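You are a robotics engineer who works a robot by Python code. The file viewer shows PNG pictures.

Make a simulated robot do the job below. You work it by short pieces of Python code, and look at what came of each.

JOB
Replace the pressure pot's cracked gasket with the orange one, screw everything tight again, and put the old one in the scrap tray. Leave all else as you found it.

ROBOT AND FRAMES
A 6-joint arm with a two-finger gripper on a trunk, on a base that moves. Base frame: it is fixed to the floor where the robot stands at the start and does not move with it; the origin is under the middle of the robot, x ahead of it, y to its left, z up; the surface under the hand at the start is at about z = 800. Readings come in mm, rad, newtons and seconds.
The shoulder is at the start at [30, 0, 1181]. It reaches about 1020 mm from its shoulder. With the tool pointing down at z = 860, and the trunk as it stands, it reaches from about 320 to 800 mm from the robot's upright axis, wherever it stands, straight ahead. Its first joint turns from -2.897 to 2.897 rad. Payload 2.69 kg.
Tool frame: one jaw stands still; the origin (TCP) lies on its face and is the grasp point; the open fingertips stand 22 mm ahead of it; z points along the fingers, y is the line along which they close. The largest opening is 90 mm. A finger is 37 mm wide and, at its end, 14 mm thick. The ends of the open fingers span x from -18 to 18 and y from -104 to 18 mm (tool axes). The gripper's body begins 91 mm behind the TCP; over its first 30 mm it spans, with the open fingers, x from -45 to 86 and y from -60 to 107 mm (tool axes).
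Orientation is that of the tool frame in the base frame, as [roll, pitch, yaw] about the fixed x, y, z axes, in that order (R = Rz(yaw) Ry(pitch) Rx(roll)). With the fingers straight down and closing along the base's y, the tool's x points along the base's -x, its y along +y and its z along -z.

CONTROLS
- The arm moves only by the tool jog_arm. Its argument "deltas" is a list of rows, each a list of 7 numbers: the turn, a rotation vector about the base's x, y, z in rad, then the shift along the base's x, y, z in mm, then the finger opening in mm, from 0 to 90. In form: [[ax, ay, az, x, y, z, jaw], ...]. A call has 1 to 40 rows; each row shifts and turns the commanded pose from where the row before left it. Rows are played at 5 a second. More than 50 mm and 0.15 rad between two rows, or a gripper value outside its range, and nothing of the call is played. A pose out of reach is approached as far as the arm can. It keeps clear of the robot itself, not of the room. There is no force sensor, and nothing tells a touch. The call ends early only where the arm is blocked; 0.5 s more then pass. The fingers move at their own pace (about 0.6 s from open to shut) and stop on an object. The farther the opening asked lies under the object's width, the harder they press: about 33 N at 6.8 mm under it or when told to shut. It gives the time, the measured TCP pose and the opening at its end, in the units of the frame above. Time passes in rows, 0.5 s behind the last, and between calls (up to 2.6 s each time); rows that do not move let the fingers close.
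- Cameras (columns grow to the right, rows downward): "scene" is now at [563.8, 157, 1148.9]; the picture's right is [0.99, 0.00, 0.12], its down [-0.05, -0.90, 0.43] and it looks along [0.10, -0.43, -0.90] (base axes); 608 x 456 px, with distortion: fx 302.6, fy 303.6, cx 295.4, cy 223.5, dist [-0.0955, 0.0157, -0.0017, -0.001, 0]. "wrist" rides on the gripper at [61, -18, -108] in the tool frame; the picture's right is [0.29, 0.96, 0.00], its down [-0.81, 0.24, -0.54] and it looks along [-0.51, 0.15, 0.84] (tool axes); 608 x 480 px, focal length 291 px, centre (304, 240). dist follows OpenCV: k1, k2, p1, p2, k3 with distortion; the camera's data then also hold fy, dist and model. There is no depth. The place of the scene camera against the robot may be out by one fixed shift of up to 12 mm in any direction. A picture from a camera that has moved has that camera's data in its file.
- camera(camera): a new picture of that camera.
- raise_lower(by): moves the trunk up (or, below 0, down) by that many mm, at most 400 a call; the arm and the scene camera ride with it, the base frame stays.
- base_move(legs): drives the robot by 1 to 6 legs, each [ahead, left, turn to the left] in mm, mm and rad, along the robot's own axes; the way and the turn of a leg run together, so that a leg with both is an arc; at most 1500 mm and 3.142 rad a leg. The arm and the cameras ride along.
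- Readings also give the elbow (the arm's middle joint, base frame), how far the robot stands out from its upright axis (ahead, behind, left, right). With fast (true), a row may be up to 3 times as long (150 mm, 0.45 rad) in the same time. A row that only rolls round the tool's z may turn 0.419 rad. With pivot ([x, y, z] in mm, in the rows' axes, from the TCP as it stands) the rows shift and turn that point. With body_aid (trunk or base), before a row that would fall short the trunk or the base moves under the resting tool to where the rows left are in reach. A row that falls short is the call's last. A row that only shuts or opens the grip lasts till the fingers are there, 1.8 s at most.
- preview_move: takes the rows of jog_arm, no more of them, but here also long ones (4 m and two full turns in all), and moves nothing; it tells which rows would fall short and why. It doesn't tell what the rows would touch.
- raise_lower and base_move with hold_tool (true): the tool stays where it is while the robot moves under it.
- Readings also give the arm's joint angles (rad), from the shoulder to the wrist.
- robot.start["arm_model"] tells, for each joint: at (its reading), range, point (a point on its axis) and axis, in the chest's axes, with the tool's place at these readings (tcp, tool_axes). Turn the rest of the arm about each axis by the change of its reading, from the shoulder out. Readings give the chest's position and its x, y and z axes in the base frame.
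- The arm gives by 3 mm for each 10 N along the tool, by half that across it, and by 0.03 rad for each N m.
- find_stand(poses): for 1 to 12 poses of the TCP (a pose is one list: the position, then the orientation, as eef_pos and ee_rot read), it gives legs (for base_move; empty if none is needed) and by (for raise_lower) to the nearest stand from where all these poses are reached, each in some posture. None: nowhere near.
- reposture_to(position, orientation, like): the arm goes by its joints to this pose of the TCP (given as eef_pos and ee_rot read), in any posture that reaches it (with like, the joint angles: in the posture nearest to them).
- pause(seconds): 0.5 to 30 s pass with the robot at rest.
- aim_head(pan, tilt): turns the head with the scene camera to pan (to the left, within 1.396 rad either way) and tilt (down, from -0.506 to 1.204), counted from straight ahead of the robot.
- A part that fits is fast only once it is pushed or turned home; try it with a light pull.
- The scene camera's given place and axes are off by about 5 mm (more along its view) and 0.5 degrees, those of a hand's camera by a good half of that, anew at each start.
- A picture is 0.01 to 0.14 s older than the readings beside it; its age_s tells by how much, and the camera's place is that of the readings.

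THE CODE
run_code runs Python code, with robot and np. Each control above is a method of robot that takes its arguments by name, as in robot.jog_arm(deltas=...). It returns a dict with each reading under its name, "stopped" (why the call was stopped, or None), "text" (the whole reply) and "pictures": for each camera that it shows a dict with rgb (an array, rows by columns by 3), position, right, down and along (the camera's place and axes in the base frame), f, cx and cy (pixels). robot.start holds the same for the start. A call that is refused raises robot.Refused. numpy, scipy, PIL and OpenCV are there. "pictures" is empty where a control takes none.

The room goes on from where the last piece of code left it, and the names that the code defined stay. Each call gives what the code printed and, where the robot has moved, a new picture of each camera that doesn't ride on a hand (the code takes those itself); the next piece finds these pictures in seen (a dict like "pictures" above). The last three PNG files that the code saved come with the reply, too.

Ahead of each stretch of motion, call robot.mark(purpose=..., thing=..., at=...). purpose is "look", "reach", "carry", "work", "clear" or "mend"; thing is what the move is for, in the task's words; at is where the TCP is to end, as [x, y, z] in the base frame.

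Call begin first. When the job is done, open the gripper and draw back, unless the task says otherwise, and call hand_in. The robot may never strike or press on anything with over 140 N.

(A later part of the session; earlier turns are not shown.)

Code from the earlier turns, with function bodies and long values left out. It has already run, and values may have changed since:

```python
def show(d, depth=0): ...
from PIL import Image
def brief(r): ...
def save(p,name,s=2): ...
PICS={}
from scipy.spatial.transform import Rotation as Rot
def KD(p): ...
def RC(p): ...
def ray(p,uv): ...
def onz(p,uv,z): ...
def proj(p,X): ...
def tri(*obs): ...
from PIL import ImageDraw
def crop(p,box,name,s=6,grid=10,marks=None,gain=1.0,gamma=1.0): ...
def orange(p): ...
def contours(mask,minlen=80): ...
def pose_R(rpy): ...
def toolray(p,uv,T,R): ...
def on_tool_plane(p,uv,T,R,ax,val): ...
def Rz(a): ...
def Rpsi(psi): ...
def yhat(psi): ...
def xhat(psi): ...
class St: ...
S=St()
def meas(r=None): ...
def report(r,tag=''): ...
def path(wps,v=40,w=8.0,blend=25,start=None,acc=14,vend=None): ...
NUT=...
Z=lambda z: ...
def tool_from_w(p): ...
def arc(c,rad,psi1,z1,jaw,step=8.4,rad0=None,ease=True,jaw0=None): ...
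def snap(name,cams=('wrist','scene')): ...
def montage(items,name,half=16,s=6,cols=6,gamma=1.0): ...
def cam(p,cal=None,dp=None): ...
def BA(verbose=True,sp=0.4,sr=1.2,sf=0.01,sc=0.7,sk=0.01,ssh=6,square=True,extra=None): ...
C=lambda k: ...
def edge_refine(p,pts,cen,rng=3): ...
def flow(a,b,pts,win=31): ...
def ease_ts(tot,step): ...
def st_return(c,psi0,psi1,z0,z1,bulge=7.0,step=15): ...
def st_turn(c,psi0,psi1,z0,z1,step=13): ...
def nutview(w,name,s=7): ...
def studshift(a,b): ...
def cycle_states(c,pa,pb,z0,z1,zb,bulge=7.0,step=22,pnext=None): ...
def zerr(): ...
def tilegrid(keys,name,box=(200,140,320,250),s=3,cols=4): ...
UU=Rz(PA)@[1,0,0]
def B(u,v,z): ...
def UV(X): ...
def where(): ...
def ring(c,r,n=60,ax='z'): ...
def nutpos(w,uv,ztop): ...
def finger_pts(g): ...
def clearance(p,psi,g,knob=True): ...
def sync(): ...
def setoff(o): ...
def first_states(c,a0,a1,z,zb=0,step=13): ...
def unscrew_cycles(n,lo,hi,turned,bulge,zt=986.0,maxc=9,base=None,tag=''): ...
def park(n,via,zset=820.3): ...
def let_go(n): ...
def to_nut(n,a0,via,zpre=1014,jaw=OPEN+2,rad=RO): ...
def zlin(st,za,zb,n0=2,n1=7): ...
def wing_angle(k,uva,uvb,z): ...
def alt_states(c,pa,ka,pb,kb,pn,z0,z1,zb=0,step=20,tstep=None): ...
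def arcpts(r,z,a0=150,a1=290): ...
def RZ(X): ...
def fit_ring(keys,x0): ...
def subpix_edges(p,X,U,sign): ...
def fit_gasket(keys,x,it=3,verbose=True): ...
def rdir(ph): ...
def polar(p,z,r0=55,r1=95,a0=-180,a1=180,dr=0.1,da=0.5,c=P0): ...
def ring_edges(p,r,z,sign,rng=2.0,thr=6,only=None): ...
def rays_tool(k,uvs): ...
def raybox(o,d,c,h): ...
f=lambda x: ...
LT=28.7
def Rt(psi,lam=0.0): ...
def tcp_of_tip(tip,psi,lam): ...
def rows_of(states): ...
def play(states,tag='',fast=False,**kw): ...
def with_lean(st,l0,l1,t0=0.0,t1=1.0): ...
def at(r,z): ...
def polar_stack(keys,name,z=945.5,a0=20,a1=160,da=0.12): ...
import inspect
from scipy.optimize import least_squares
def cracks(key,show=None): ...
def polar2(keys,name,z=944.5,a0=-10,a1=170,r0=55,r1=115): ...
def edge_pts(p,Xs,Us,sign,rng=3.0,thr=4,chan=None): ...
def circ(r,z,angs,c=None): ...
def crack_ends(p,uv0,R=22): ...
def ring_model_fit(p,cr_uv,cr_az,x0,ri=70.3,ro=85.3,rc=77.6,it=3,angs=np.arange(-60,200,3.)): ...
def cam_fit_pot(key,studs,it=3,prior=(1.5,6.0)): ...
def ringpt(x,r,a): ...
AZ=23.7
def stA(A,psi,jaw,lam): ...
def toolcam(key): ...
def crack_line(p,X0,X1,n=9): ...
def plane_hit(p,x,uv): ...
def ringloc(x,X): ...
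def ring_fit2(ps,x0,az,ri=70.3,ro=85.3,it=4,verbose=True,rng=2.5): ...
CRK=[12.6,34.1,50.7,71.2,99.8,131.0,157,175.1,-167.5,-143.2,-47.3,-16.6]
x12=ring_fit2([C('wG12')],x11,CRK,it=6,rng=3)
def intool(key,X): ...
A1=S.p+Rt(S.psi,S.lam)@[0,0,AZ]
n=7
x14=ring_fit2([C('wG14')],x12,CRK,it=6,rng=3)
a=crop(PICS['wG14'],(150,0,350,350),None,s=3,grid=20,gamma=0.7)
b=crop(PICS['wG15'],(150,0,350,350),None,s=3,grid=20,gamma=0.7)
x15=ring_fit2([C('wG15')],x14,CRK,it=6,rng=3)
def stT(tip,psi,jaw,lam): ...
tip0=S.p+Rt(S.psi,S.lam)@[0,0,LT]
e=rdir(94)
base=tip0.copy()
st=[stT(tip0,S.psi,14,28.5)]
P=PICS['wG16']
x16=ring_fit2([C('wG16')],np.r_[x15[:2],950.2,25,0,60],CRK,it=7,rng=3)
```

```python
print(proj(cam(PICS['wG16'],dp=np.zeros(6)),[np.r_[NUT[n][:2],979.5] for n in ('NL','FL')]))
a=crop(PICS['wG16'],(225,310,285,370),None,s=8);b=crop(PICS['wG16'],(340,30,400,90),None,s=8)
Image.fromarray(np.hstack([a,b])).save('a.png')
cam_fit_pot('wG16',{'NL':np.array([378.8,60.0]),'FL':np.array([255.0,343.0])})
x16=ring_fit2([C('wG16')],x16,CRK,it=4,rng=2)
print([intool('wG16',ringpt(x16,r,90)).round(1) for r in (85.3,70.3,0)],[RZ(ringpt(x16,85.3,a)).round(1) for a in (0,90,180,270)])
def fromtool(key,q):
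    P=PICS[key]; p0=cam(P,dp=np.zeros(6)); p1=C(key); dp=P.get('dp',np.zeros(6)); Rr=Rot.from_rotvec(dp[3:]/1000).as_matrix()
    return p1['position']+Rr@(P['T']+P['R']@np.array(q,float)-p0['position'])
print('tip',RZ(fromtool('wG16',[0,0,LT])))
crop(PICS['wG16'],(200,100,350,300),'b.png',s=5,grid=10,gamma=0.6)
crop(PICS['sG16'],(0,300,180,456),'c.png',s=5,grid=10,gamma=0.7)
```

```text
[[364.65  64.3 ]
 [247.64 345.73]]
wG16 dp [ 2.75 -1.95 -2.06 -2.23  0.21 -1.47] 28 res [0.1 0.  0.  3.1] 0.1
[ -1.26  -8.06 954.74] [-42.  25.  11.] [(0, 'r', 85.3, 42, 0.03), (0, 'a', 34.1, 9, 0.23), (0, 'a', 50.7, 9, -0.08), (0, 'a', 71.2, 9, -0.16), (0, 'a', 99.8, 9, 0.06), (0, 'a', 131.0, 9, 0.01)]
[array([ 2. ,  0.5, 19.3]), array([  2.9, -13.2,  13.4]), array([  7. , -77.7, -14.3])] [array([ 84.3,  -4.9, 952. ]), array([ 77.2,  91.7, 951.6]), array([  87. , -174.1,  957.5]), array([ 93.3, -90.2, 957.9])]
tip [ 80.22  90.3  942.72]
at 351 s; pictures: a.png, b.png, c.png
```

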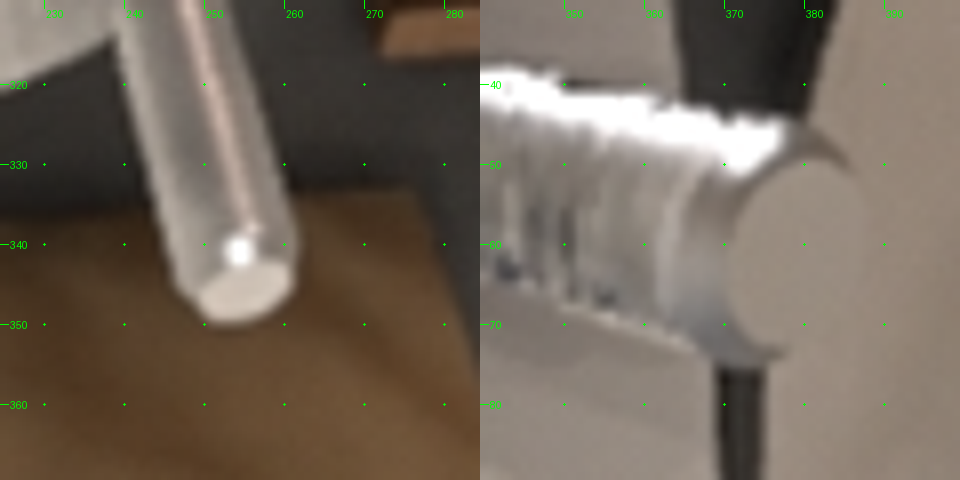

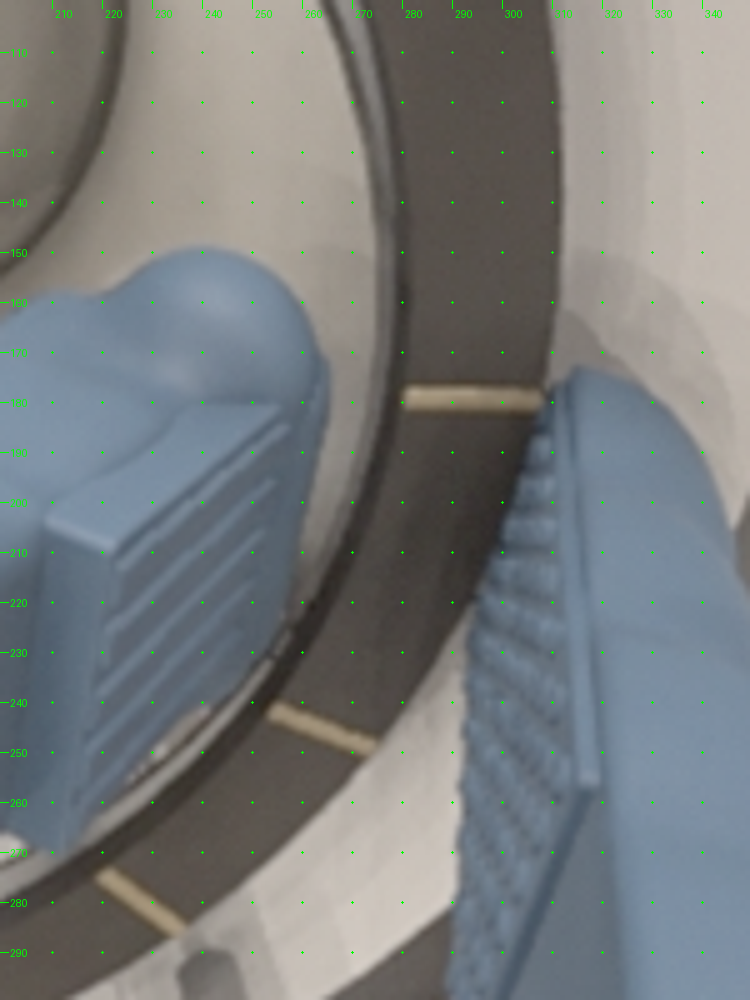

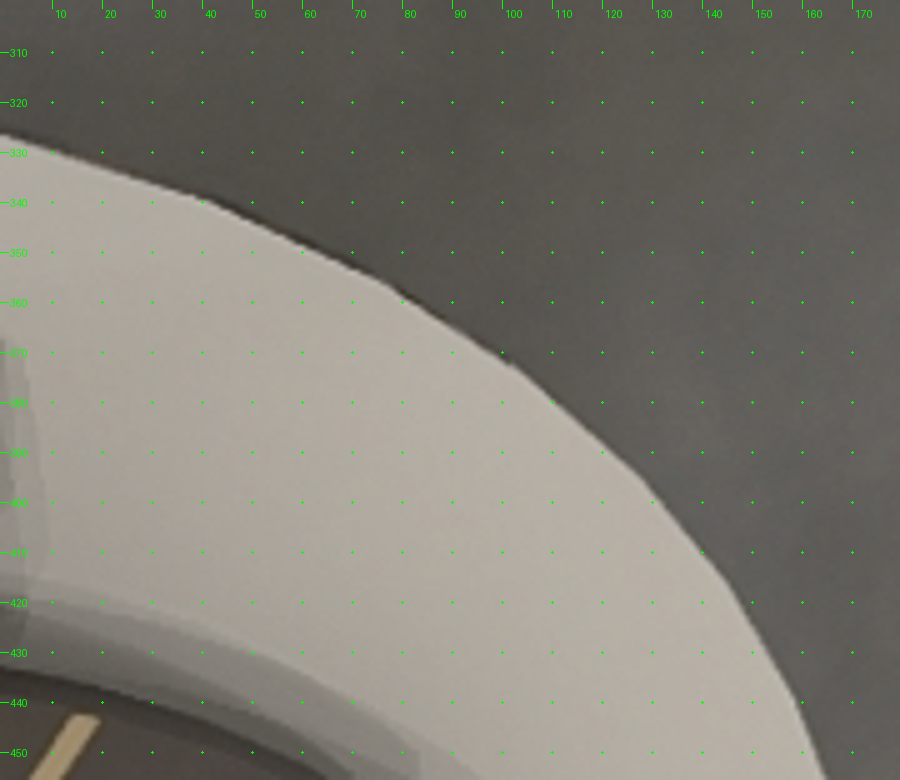

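```python
cam_fit_pot('wG16',{'NL':np.array([379.3,61.0]),'FL':np.array([253.0,345.8])})
robot.mark(purpose='reach',thing='cracked gasket',at=[float(v) for v in S.p])
play([(S.p,S.psi,j,S.lam) for j in (13,9,5,5)],'pinch')
snap('G17')
a=crop(PICS['wG16'],(150,0,350,350),None,s=3,grid=20,gamma=0.7);b=crop(PICS['wG17'],(150,0,350,350),None,s=3,grid=20,gamma=0.7)
Image.fromarray(np.hstack([a,b])).save('a.png')
x17=ring_fit2([C('wG17')],x16,CRK,it=6,rng=3)
print([intool('wG17',ringpt(x17,r,90)).round(1) for r in (85.3,70.3,0)],[RZ(ringpt(x17,85.3,a)).round(1) for a in (0,90,180,270)])
```

```text
wG16 dp [ 2.06 -1.45 -3.36 -0.76 -4.82  1.22] 28 res [-0.1 -0.1  0.3  1.9] 0.12
pinch t=352.9 cmd=[583.91  88.57 969.09] psi=15.0 | meas=[584.3  86.1 969.4] d=[ 0.39 -2.47  0.31] dpsi=-0.51 lean=[-5.4  20.31] gap=12.3 q7=-0.731 stop=None
  snap G17 T [583.43  86.53 970.1 ] d [-0.49 -2.04  1.01] lean [-5.27 20.13]
[  0.67  -5.34 955.  ] [-38.  -9.  31.] [(0, 'r', 85.3, 52, -0.0), (0, 'a', 34.1, 9, 0.07), (0, 'a', 50.7, 9, -0.08), (0, 'a', 71.2, 9, -0.04), (0, 'a', 99.8, 9, 0.04), (0, 'a', 131.0, 9, -0.01)]
[array([ 1. ,  0.9, 20.1]), array([  1.5, -12.9,  14.1]), array([  3.6, -77.3, -13.9])] [array([ 86. ,  -1.8, 955.1]), array([ 79.9,  91.4, 951.7]), array([  85. , -174.6,  954.9]), array([ 90.6, -87.9, 958.3])]
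at 353 s; pictures: scene, a.png
```

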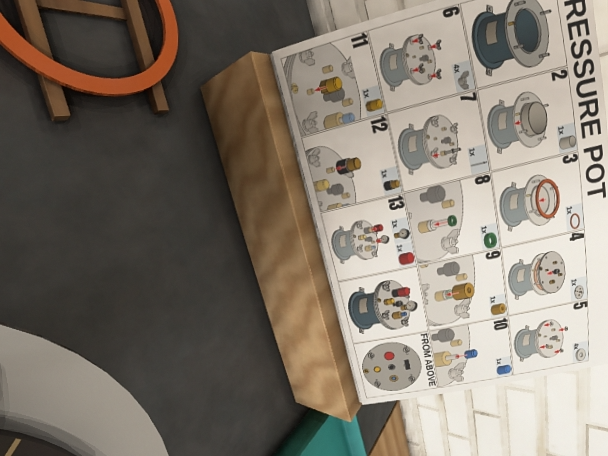

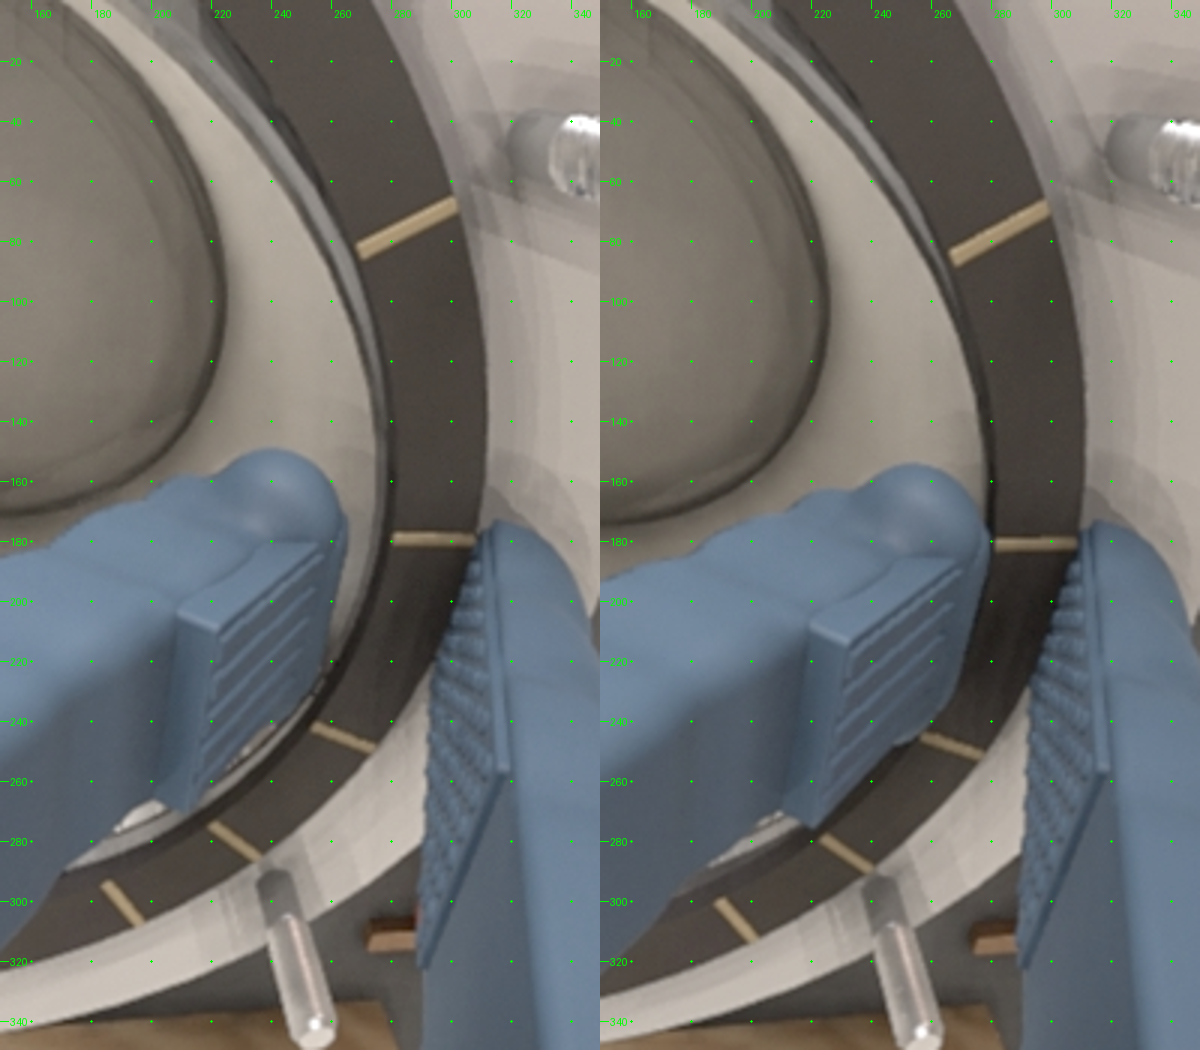

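```python
p0=S.p.copy(); e=rdir(92)
st=[(p0+e*dr+Z(dz),S.psi,5,S.lam) for dr,dz in ((0.8,1.5),(3,3.5),(5.5,7),(6.3,12))]
robot.mark(purpose='carry',thing='cracked gasket',at=[float(v) for v in st[-1][0]])
play(st,'lift')
snap('G18')
a=crop(PICS['wG17'],(150,0,350,350),None,s=3,grid=20,gamma=0.7);b=crop(PICS['wG18'],(150,0,350,350),None,s=3,grid=20,gamma=0.7)
Image.fromarray(np.hstack([a,b])).save('a.png')
x0=x17.copy(); x0[:3]+=PICS['wG18']['T']-PICS['wG17']['T']
x18=ring_fit2([C('wG18')],x0,CRK,it=6,rng=3)
print([intool('wG18',ringpt(x18,r,90)).round(1) for r in (85.3,70.3,0)],[RZ(ringpt(x18,85.3,a)).round(1) for a in (0,90,180,270)])
```

```text
lift t=354.1 cmd=[582.51  94.71 981.09] psi=15.0 | meas=[582.7  94.  982.8] d=[ 0.19 -0.71  1.71] dpsi=0.10 lean=[-5.25 19.86] gap=11.7 q7=-0.698 stop=None
  snap G18 T [582.29  92.61 982.  ] d [-0.23 -2.11  0.9 ] lean [-5.21 19.75]
[  4.74   1.15 969.36] [-65. -30.  83.] [(0, 'r', 85.3, 43, 0.0), (0, 'a', 12.6, 7, 0.33), (0, 'a', 34.1, 9, 0.0), (0, 'a', 50.7, 9, -0.14), (0, 'a', 71.2, 9, -0.08), (0, 'a', 99.8, 9, 0.09), (0, 'a', 131.0, 9, -0.01)]
[array([ 1.3,  0.9, 20.2]), array([  1.1, -12.7,  13.9]), array([  0.4, -76.5, -15.7])] [array([ 90.1,   5.3, 970.6]), array([ 86. ,  91.5, 963.4]), array([  80.5, -175.7,  968.1]), array([ 84.5, -82. , 975.3])]
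at 354 s; pictures: scene, a.png
```

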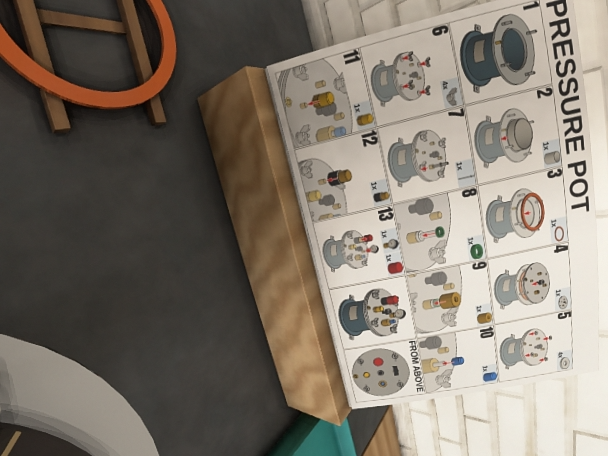

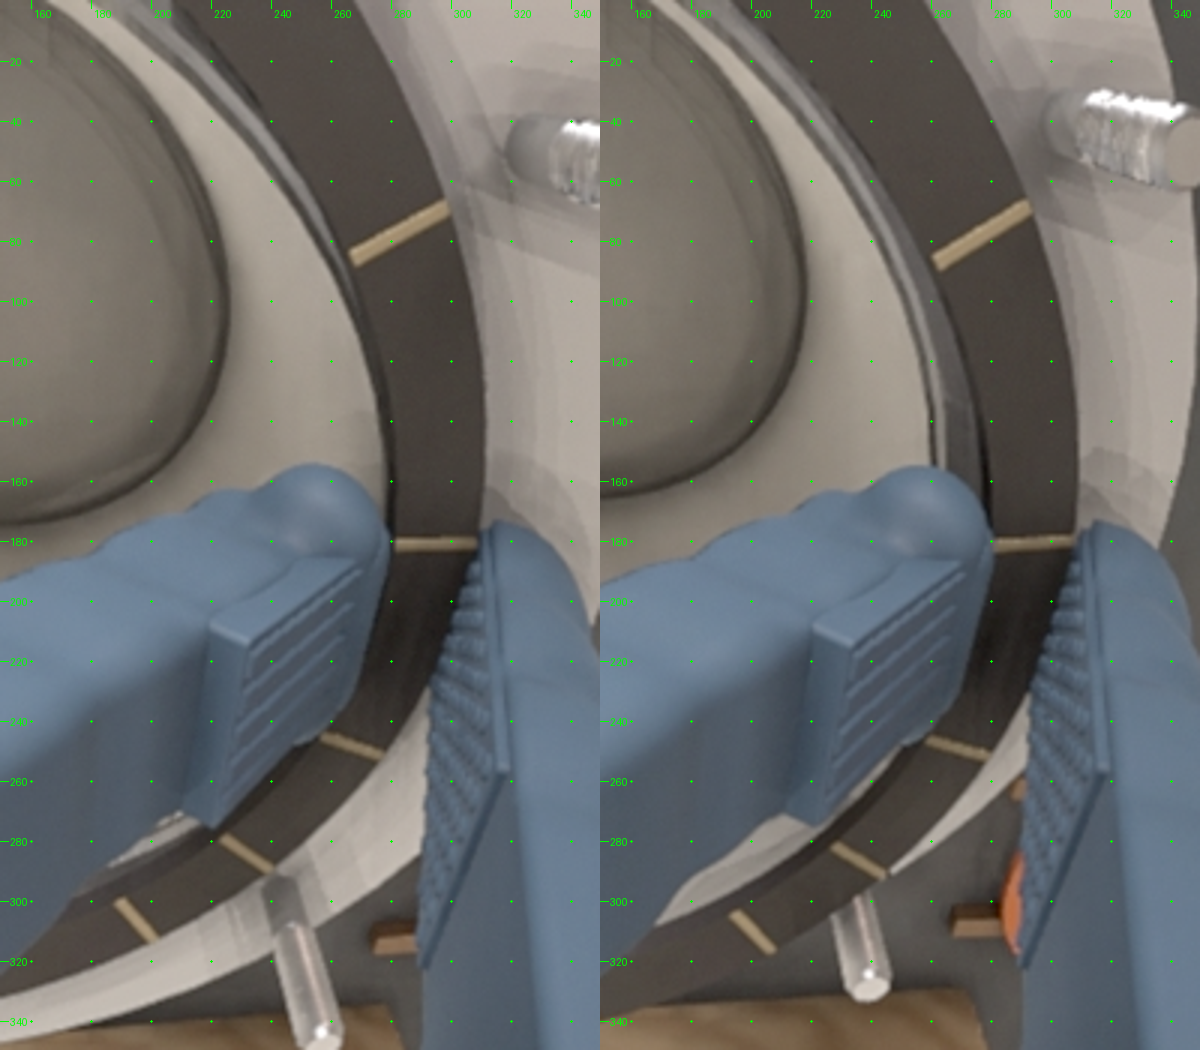

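```python
RCT=intool('wG18',x18[:3]); print(RCT)
print(S.last['text'][:1500])
def tcp_for_ring(cen,psi,lam,rc=None): return np.array(cen,float)-Rt(psi,lam)@(RCT if rc is None else rc)
for psi in (60,75,90,101,-79,-100):
  for lam in (25,15):
    cen=B(287,-347,803+np.sin(np.radians(25-lam))*85)
    T=tcp_for_ring(cen,psi,lam)
    mid=S.p+Z(60)
    st=[(mid,S.psi,5,S.lam),((mid+T)/2+Z(60),(S.psi+psi)/2,5,lam),(T+Z(80),psi,5,lam),(T,psi,5,lam)]
    print(psi,lam,UV(T).round(0),robot.preview_move(deltas=rows_of(st))['text'][:330])
```

```text
[  0.39 -76.45 -15.65]
clock: 354.1
eef_pos: [582.7, 94.0, 982.8]
ee_rot: [2.775, 0.002, -2.878]
finger_gap: 11.7
joint angles: [-0.098, 0.504, 0.0, 2.143, 0.625, 0.651, -0.698]
elbow: [386.4, -13.9, 1515.8]
joints allow a turn about the tool's z of: [3.665, -2.269]
trunk travel left (down, up): [-250.0, 290.0]
robot x, y, heading: [127.5, -33.2, 0.003]
stands out: [538.0, 270.0, 270.0, 270.0]
chest position: [132.6, -34.0, 1180.8]
chest axes: [[1.0, 0.0015, -0.0028], [-0.0015, 1.0, -0.0003], [0.0028, 0.0003, 1.0]]
head pan, tilt: [-0.948, 0.443]
60 25 [ 230. -297.  821.] would fall short: row 3, 4 (row 3: the arm is stretched; short by 71.0 mm and 0.105 rad; no clear posture reaches the last pose from here; it does with the base 200.0 mm ahead and 0.0 to the left; with body_aid the robot looks for a place from which the rows are in reach)
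60 15 [ 228. -296.  822.] would fall short: row 3, 4 (row 3: the arm is stretched; short by 24.0 mm and 0.035 rad; no clear posture reaches the last pose from here; it does with the base 100.0 mm ahead and 0.0 to the left; it does with the tool turned by [-0.262, -0.454, 0.0] rad about the base axes; with body_aid the robot looks for a place from which t
75 25 [ 219. -314.  821.] would fall short: row 3, 4 (row 3: the arm is stretched; short by 78.0 mm and 0.175 rad; no clear posture reaches the last pose from here; it does with the base 200.0 mm ahead and 0.0 to the left; with body_aid the robot looks for a place from which the rows are in reach)
75 15 [ 217. -313.  822.] would fall short: row 3, 4 (row 3: the arm is stretched; short by 25.0 mm and 0.052 rad; no clear posture reaches the last pose from here; it does with the base 100.0 mm ahead and 0.0 to the left; it does with the tool turned by [-0.14, -0.506, 0.0] rad about the base axes; with body_aid the robot looks for a place from which th
90 25 [ 213. -332.  821.] would fall short: row 3, 4 (row 3: the arm is stretched; short by 84.0 mm and 0.209 rad; no clear posture reaches the last pose from here; it does with the base 200.0 mm ahead and 0.0 to the left; with body_aid the robot looks for a place from which the rows are in reach)
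90 15 [ 211. -332.  822.] would fall short: row 3, 4 (row 3: the arm is stretched; short by 27.0 mm and 0.07 rad; no clear posture reaches the last pose from here; it does with the base 100.0 mm ahead and 0.0 to the left; it does with the tool turned by [0.0, -0.524, 0.0] rad about the base axes; with body_aid the robot looks for a place from which the r
101 25 [ 211. -347.  821.] would fall short: row 3, 4 (row 3: the arm is stretched; short by 89.0 mm and 0.262 rad; no clear posture reaches the last pose from here; it does with the base 200.0 mm ahead and 0.0 to the left; with body_aid the robot looks for a place from which the rows are in reach)
101 15 [ 209. -347.  822.] would fall short: row 3, 4 (row 3: the arm is stretched; short by 29.0 mm and 0.087 rad; no clear posture reaches the last pose from here; it does with the base 100.0 mm ahead and 0.0 to the left; it does with the tool turned by [0.105, -0.506, 0.0] rad about the base axes; with body_aid the robot looks for a place from which th
-79 25 [ 363. -347.  821.] would fall short: row 3, 4 (row 3: the arm is stretched; short by 17.0 mm and 0.052 rad; no clear posture reaches the last pose from here; it does with the base 100.0 mm ahead and 0.0 to the left; with body_aid the robot looks for a place from which the rows are in reach)
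-79 15 [ 365. -347.  822.] would fall short: row 3, 4 (row 3: the arm is stretched; short by 62.0 mm and 0.175 rad; no clear posture reaches the last pose from here; it does with the base 200.0 mm ahead and 0.0 to the left; with body_aid the robot looks for a place from which the rows are in reach)
-100 25 [ 358. -374.  821.] would fall short: row 3, 4 (row 3: the arm is stretched; short by 13.0 mm and 0.035 rad; no clear posture reaches the last pose from here; it does with the base 100.0 mm ahead and 0.0 to the left; with body_aid the robot looks for a place from which the rows are in reach)
-100 15 [ 360. -375.  822.] would fall short: row 3, 4 (row 3: the arm is stretched; short by 59.0 mm and 0.192 rad; no clear posture reaches the last pose from here; it does with the base 200.0 mm ahead and 0.0 to the left; with body_aid the robot looks for a place from which the rows are in reach)
at 354 s; pictures: scene
```

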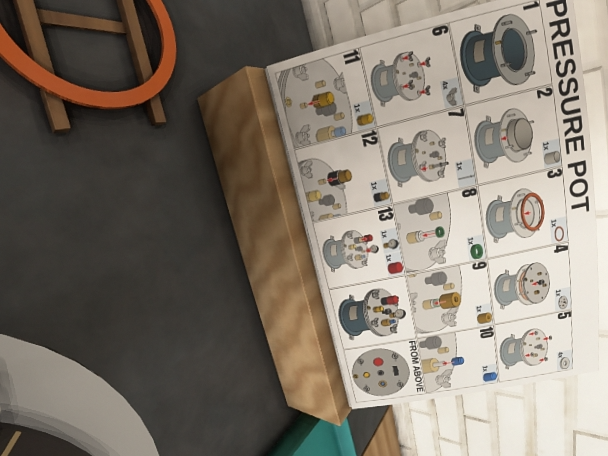

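```python
tg=B(440,-420,880); c=[]
for k in PICS:
    try:
        p=C(k); v=tg-p['position']; cs=v@p['along']/np.linalg.norm(v)
        if cs>0.8: c.append((k,round(cs,2),UV(p['position']).round(0).tolist()))
    except Exception as ex: pass
print(c)
```

```text
[('s1', np.float64(0.97), [61.0, 131.0, 1181.0]), ('s22', np.float64(0.95), [16.0, 21.0, 1106.0]), ('spreFR', np.float64(0.91), [148.0, 26.0, 1111.0]), ('sK3', np.float64(0.86), [-42.0, 370.0, 1107.0]), ('sK7', np.float64(0.83), [-43.0, 371.0, 1033.0]), ('sG0', np.float64(0.95), [4.0, 76.0, 1156.0]), ('sG1', np.float64(0.95), [5.0, 77.0, 1156.0]), ('sG5', np.float64(0.88), [84.0, 156.0, 1077.0]), ('sG6', np.float64(0.87), [81.0, 156.0, 1067.0]), ('sG7', np.float64(0.87), [81.0, 149.0, 1069.0]), ('sG8', np.float64(0.87), [81.0, 149.0, 1069.0]), ('sG9', np.float64(0.87), [81.0, 148.0, 1070.0]), ('sG10', np.float64(0.88), [80.0, 146.0, 1078.0]), ('sG11', np.float64(0.88), [80.0, 146.0, 1078.0])]
at 354 s; pictures: none, as the robot has not moved
```

```python
def overlay(key,name,lines,s=2,gamma=0.8):
    p=C(key); a=(255*(p['rgb']/255.)**gamma).astype(np.uint8); im=Image.fromarray(a).resize((a.shape[1]*s,a.shape[0]*s),Image.BICUBIC); d=ImageDraw.Draw(im)
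    for pts,col in lines:
        pts=np.array(pts,float); Q=np.concatenate([np.linspace(a_,b_,12) for a_,b_ in zip(pts[:-1],pts[1:])]); v=Q-p['position']; ok=v@p['along']>0.55*np.linalg.norm(v,axis=1)
        for q in proj(p,Q[ok]) if ok.sum()>1 else []: d.ellipse([(q[0]+.5)*s-1,(q[1]+.5)*s-1,(q[0]+.5)*s+1,(q[1]+.5)*s+1],fill=col)
    im.save(name)
rect=lambda u0,u1,v0,v1,z:[B(u0,v0,z),B(u1,v0,z),B(u1,v1,z),B(u0,v1,z),B(u0,v0,z)]
L=[(rect(178,393,-455,-240,826),(255,0,255)),(rect(400,500,-462,-300,792),(0,255,0)),(rect(500,600,-462,-300,792),(255,255,0))]
overlay('s1','a.png',L); overlay('spreFR','b.png',L); overlay('s22','c.png',L)
```

```text
at 354 s; pictures: a.png, b.png, c.png
```

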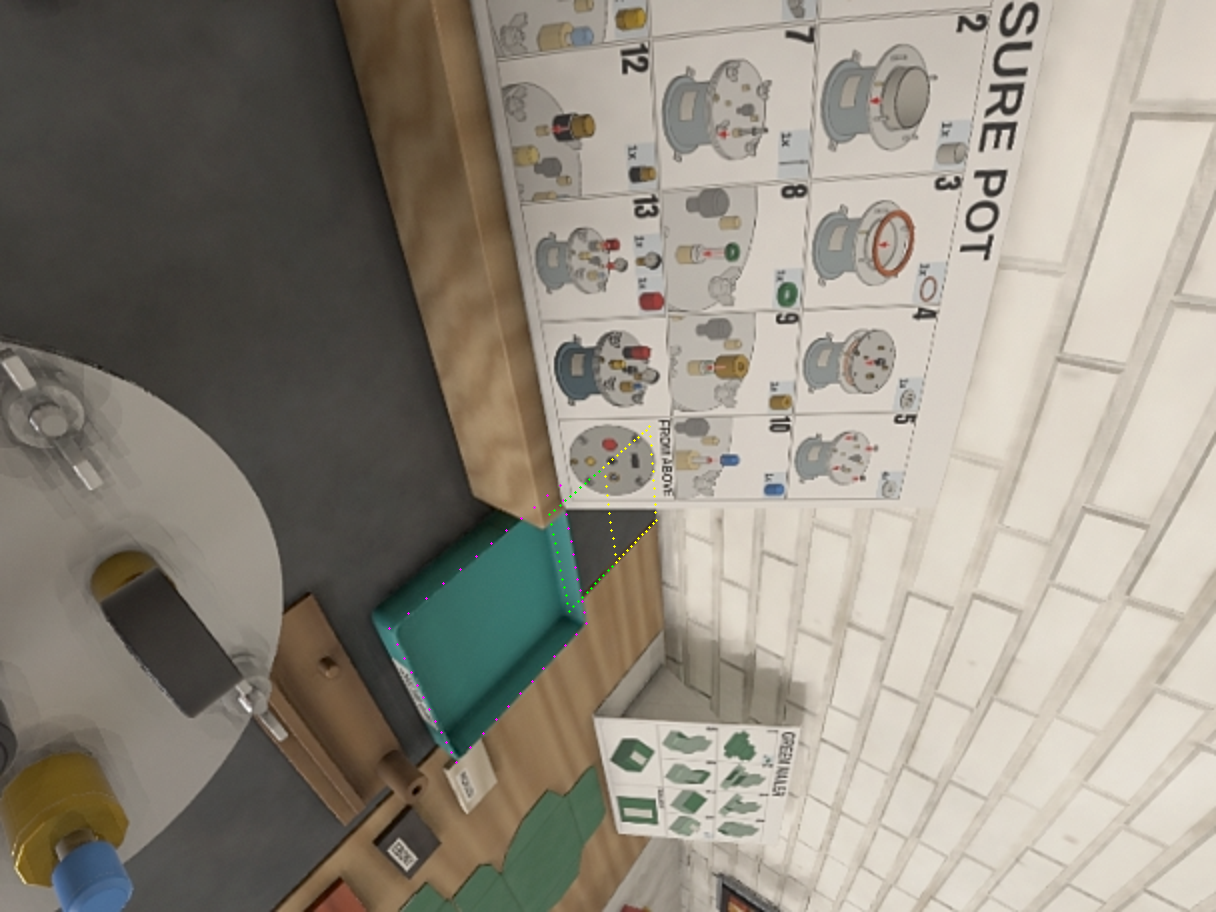

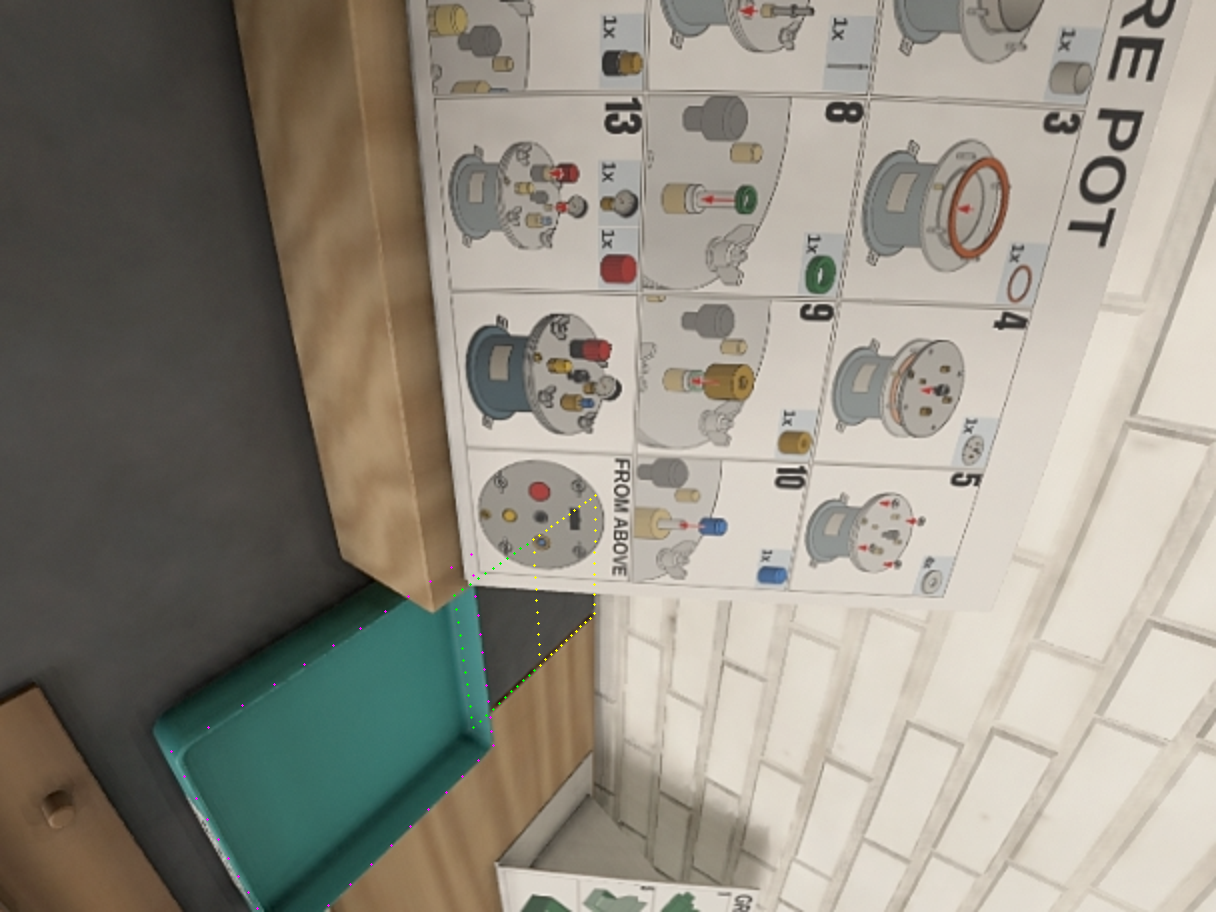

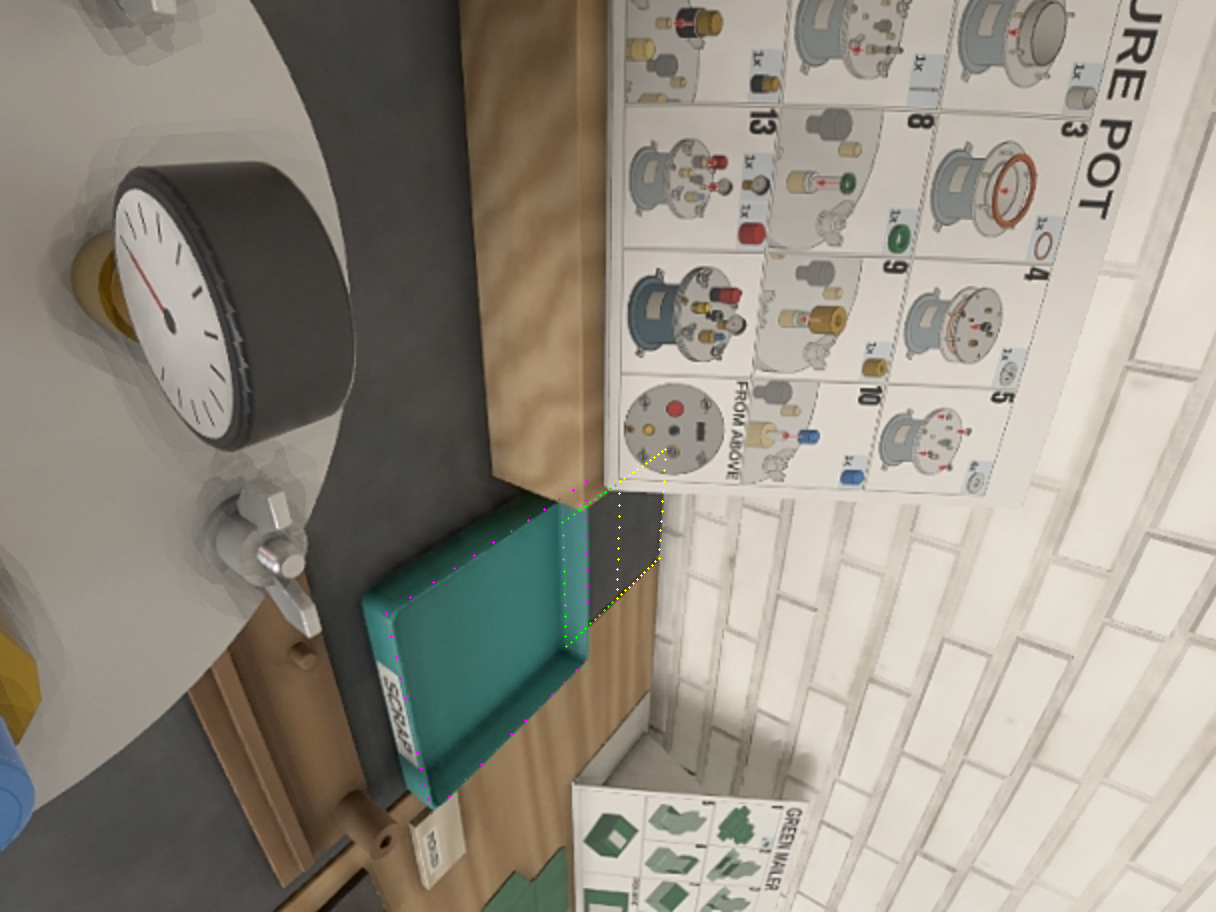

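```python
def ring_path(wps,l1,t0=0.2,t1=0.9,rc=None,jaw=None,**kw):
    rc=RCT if rc is None else rc
    c0=S.p+Rt(S.psi,S.lam)@rc
    st=with_lean(path(wps,start=(c0,S.psi,S.jaw),**kw),S.lam,l1,t0,t1)
    return [(tcp_for_ring(s[0],s[1],s[3],rc),s[1],s[2],s[3]) for s in st]
c0=S.p+Rt(S.psi,S.lam)@RCT; print(UV(c0))
PST=-106
st=ring_path([(B(1,0,1015),S.psi,5,14),(B(95,-190,1010),-62,5),(B(268,-340,885),PST,5),(B(280,-347,850),PST,5,14)],29,v=30,w=7.5,blend=30,acc=7)
print(len(st),[UV(s[0]).round(0).tolist()+[round(s[1])] for s in st])
fin=(tcp_for_ring(B(282,-347,806),PST,29),PST,5,29)
print(robot.preview_move(deltas=rows_of(st+[fin]))['text'][:400])
```

```text
[  5.43   3.2  968.31]
26 [[-0.0, 80.0, 987.0, 15], [-2.0, 79.0, 999.0, 15], [-2.0, 77.0, 1014.0, 15], [7.0, 66.0, 1027.0, 11], [25.0, 48.0, 1027.0, 4], [43.0, 28.0, 1027.0, -4], [62.0, 7.0, 1026.0, -11], [79.0, -15.0, 1026.0, -18], [97.0, -39.0, 1026.0, -26], [113.0, -64.0, 1027.0, -33], [129.0, -89.0, 1027.0, -40], [143.0, -115.0, 1027.0, -48], [156.0, -142.0, 1027.0, -55], [173.0, -171.0, 1023.0, -62], [194.0, -197.0, 1011.0, -68], [214.0, -220.0, 998.0, -73], [234.0, -244.0, 985.0, -78], [253.0, -267.0, 971.0, -83], [271.0, -291.0, 958.0, -88], [289.0, -314.0, 944.0, -93], [307.0, -337.0, 931.0, -98], [323.0, -359.0, 917.0, -103], [335.0, -373.0, 903.0, -106], [341.0, -378.0, 889.0, -106], [345.0, -380.0, 878.0, -106], [346.0, -381.0, 873.0, -106]]
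every row is in reach
at 354 s; pictures: scene
```

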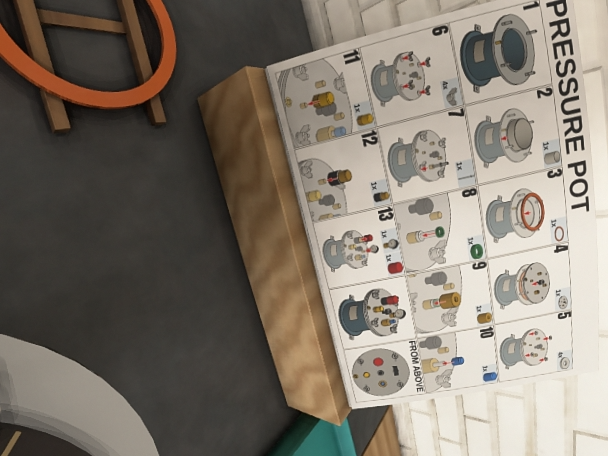

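```python
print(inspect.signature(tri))
top=tri([(C('s1'),(460,255)),(C('spreFR'),(496.5,305.5)),(C('s22'),(511,253.5))]) if True else None
bot=tri([(C('s1'),(281.5,253.5)),(C('spreFR'),(234,292.5)),(C('s22'),(304,245))])
print(top,bot)
```

```text
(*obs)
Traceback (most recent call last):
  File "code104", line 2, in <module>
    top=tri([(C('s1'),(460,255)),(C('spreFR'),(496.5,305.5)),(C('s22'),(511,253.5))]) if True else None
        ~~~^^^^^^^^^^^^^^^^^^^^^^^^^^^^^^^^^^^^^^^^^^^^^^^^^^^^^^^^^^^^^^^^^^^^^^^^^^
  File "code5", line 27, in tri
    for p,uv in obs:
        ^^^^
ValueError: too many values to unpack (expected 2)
at 354 s; pictures: none, as the robot has not moved
```

```python
top=tri((C('s1'),(460,255)),(C('spreFR'),(496.5,305.5)),(C('s22'),(511,253.5)))
bot=tri((C('s1'),(281.5,253.5)),(C('spreFR'),(234,292.5)),(C('s22'),(304,245)))
top=top[0] if isinstance(top,tuple) else top; bot=bot[0] if isinstance(bot,tuple) else bot
print(UV(top),UV(bot))
PT,PB=UV(top),UV(bot)
HB=np.array([(x,y,z) for x in (-60,0,60) for y in (60,120,170) for z in (-50,-100,-150)]+[(x,y,z) for x in (-45,100) for y in (-60,0,107) for z in (-91,-150)],float)
pp=np.array([(PB[0]+(PT[0]-PB[0])*t,v,PB[2]+(PT[2]-PB[2])*t) for t in np.linspace(0,1,20) for v in np.arange(-215,216,15)]+[(312,v,z) for v in np.arange(-209,210,15) for z in (820,850,881)])
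def poster_clear(s):
    Q=UV(s[0]+HB@Rt(s[1],s[3] if len(s)>3 else 0).T); return np.linalg.norm(Q[:,None]-pp[None],axis=2).min()
st=ring_path([(B(1,0,1015),S.psi,5,14),(B(85,-225,1005),-72,5),(B(266,-342,885),PST,5),(B(280,-347,850),PST,5,14)],29,v=30,w=7.5,blend=30,acc=7)
print([round(poster_clear(s)) for s in st])
print(robot.preview_move(deltas=rows_of(st+[fin]))['text'][:400])
```

```text
[ 449.31 -178.92 1144.73] [ 334.09 -200.15  889.18]
[309, 317, 326, 326, 311, 286, 257, 231, 208, 188, 170, 157, 147, 140, 136, 122, 98, 71, 57, 66, 62, 61, 69, 62, 59, 55, 53]
every row is in reach
at 354 s; pictures: scene
```

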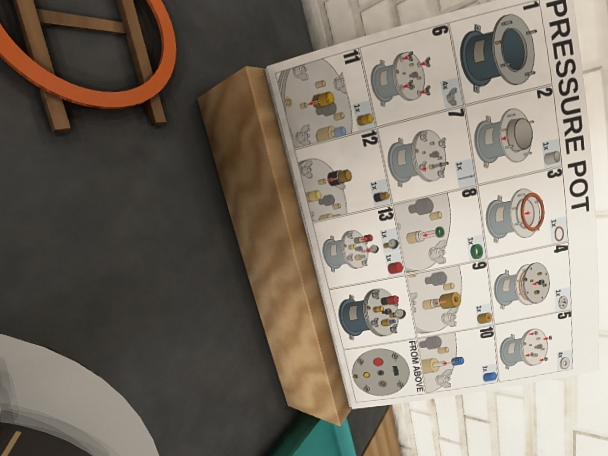

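```python
robot.mark(purpose='carry',thing='cracked gasket',at=[float(v) for v in fin[0]])
play(st,'to tray')
snap('T0')
overlay('wT0','a.png',[(rect(178,393,-455,-240,826),(255,0,255))],gamma=0.7)
P=PICS['wT0']; x0=np.r_[P['T']+P['R']@RCT,(Rot.from_matrix(P['R']@PICS['wG18']['R'].T)*Rot.from_rotvec(x18[3:]/1000)).as_rotvec()*1000]
print(UV(x0[:3]))
```

```text
to tray t=360.6 cmd=[1009.18 -292.89  873.38] psi=-106.0 | meas=[1007.3 -293.1  875.1] d=[-1.88 -0.21  1.72] dpsi=0.34 lean=[26.93 -7.48] gap=11.7 q7=1.531 stop=None
  snap T0 T [1006.6  -293.16  872.6 ] d [-2.58 -0.27 -0.78] lean [26.86 -7.44]
[ 277.4  -346.92  849.09]
at 361 s; pictures: scene, a.png
```

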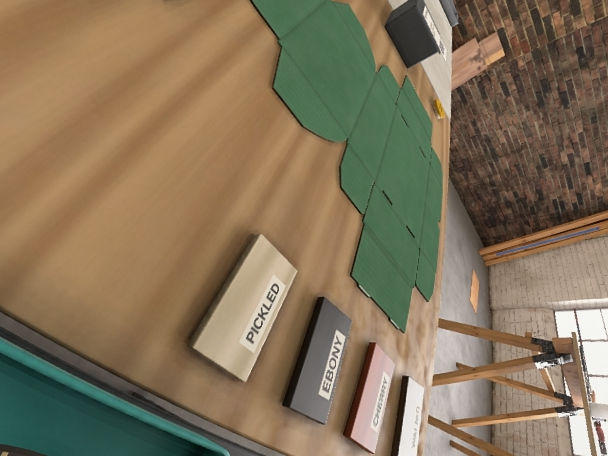

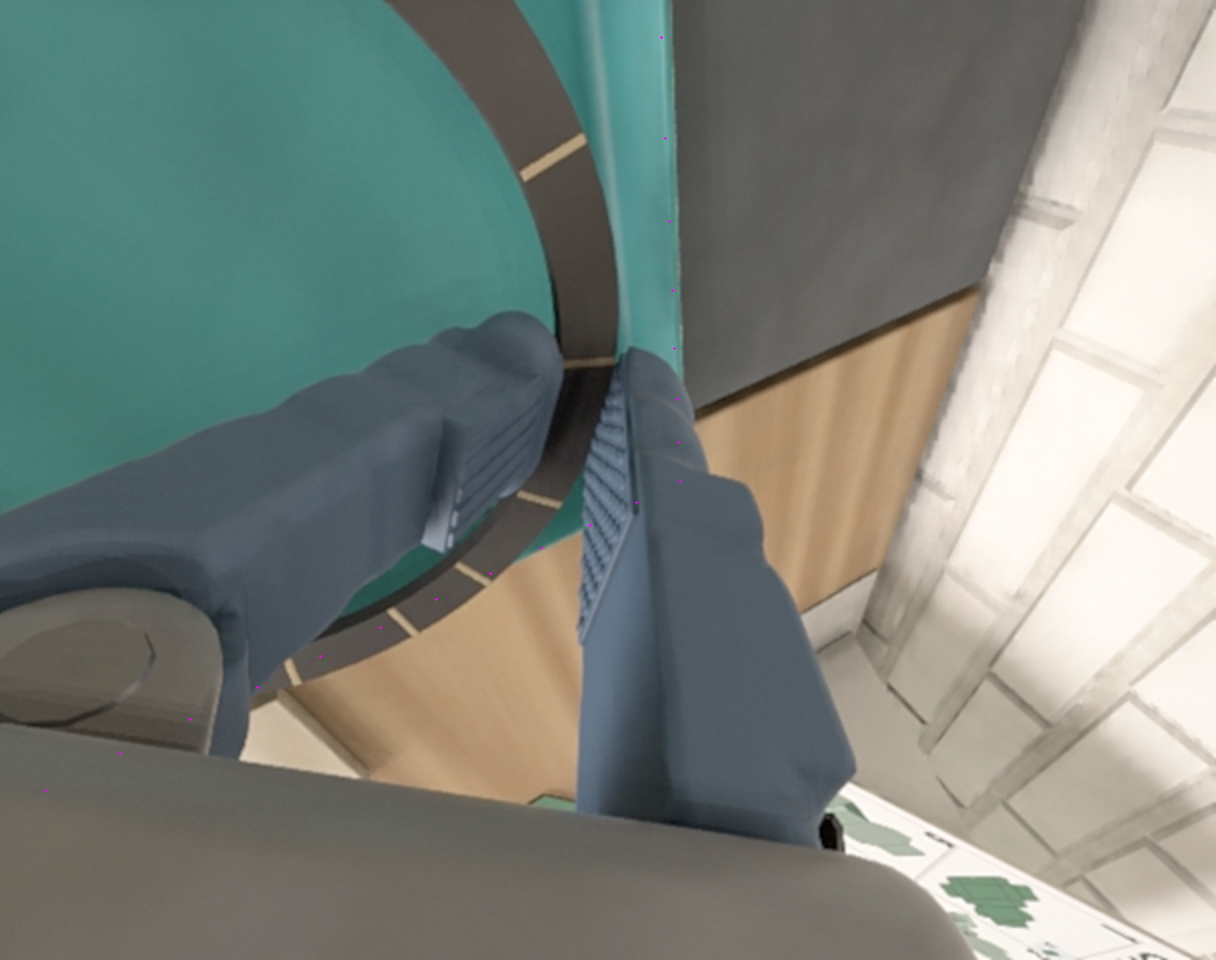

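```python
def ring_pts_fit(p,x0,pts,az):
    def f(x):
        return np.concatenate([proj(p,ringpt(x,r,a))-np.array(q) for (r,a,q) in pts])
    return least_squares(f,x0,loss='soft_l1').x
p=C('wT0')
pts=[(84.7,131,(292.3,69.3)),(70.9,131,(261.3,88.5)),(84.7,99.8,(307.5,180.3)),(70.9,99.8,(281.8,182)),(84.7,71.2,(279.5,252.3)),(70.9,71.2,(259.3,246.5)),(84.7,50.7,(245,290.5)),(70.9,50.7,(229,282.3)),(84.7,34.1,(207.3,316.5)),(70.9,34.1,(194.8,304.5)),(84.7,12.6,(149,341.8)),(70.9,12.6,(143.5,329.8))]
xT=ring_pts_fit(p,x0,pts,CRK); print(UV(xT[:3]),[intool('wT0',ringpt(xT,r,90)).round(1) for r in (85.3,70.3,0)],[UV(ringpt(xT,85.3,a)).round(1) for a in (0,90,180,270)])
crop(PICS['wT0'],(120,0,360,360),'a.png',s=3,grid=0,marks=proj(p,[ringpt(xT,r,a) for r in (70.3,85.3) for a in range(0,170,4)]),gamma=0.7)
for q in [(338,5),(339,100),(340,175),(265,277),(289,267)]: print(UV(onz(p,np.array(q,float),826)).round(1))
```

```text
[ 277.55 -347.28  852.27] [array([ 1.6,  1.5, 20.1]), array([  1.3, -11.9,  13.3]), array([  0.2, -74.6, -18.3])] [array([ 240.5, -424.1,  852.4]), array([ 354.3, -384.3,  855.8]), array([ 314.6, -270.4,  852.2]), array([ 200.8, -310.3,  848.7])]
[ 397.1 -314.3  826. ]
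[ 396.2 -353.   826. ]
[ 395.2 -398.   826. ]
[ 330.1 -455.5  826. ]
[ 349.  -457.3  826. ]
at 361 s; pictures: a.png
```

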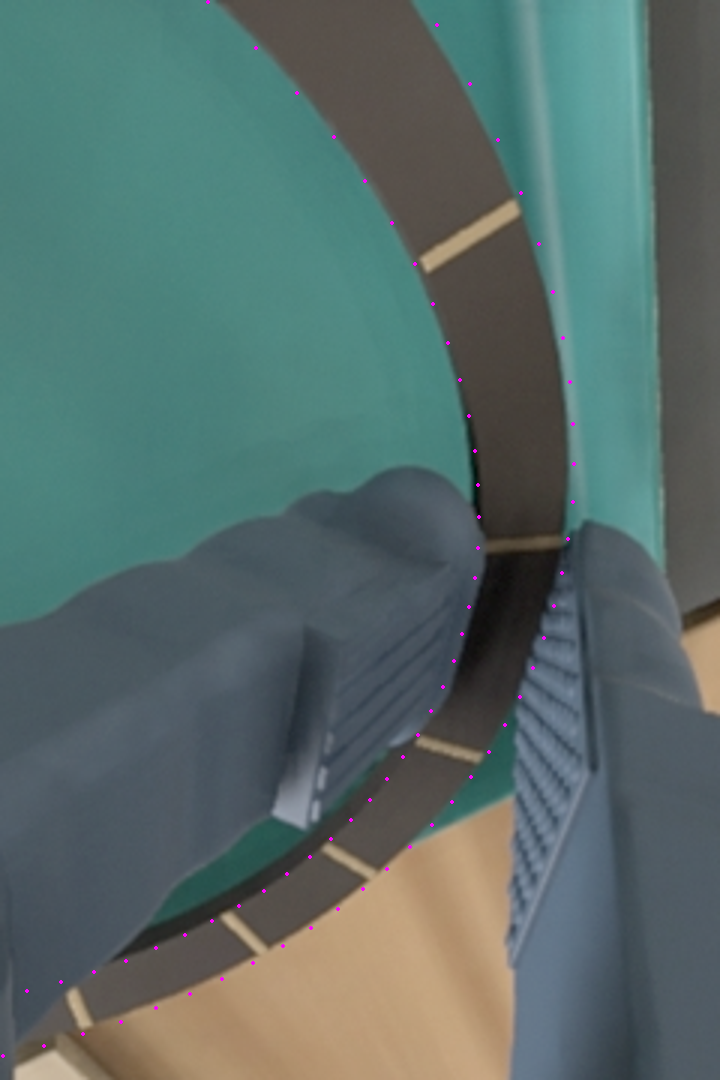

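```python
p0=S.p.copy(); pe=p0+UU*4-Z(50.5)
st=with_lean(path([(pe,S.psi,5)],v=14,acc=6),S.lam,S.lam)
st+=[(pe,S.psi,j,S.lam) for j in (16,24)]
robot.mark(purpose='carry',thing='cracked gasket',at=[float(v) for v in pe])
print(robot.preview_move(deltas=rows_of(st))['text'][:200])
play(st,'set in tray')
snap('T1')
P=PICS['wT1']; print('tip',UV(P['T']+P['R']@[0,0,LT]))
overlay('wT1','a.png',[(rect(178,393,-455,-240,826),(255,0,255))],gamma=0.7)
```

```text
would fall short: row 6 (row 6: the arm is stretched; short by 5.0 mm and 0.0 rad; the last pose is in reach with the trunk moved by -50.0 mm; with body_aid the robot looks for a place from which the 
set in tray t=362.9 cmd=[1013.11 -292.14  822.88] psi=-106.0 | meas=[1011.  -292.2  833.5] d=[-2.11 -0.06 10.62] dpsi=0.22 lean=[26.92 -7.54] gap=21.1 q7=1.541 stop=None
  snap T1 T [1011.59 -293.91  832.43] d [-1.52 -1.77  9.56] lean [26.75 -7.64]
tip [ 360.87 -388.72  807.34]
at 363 s; pictures: scene, a.png
```

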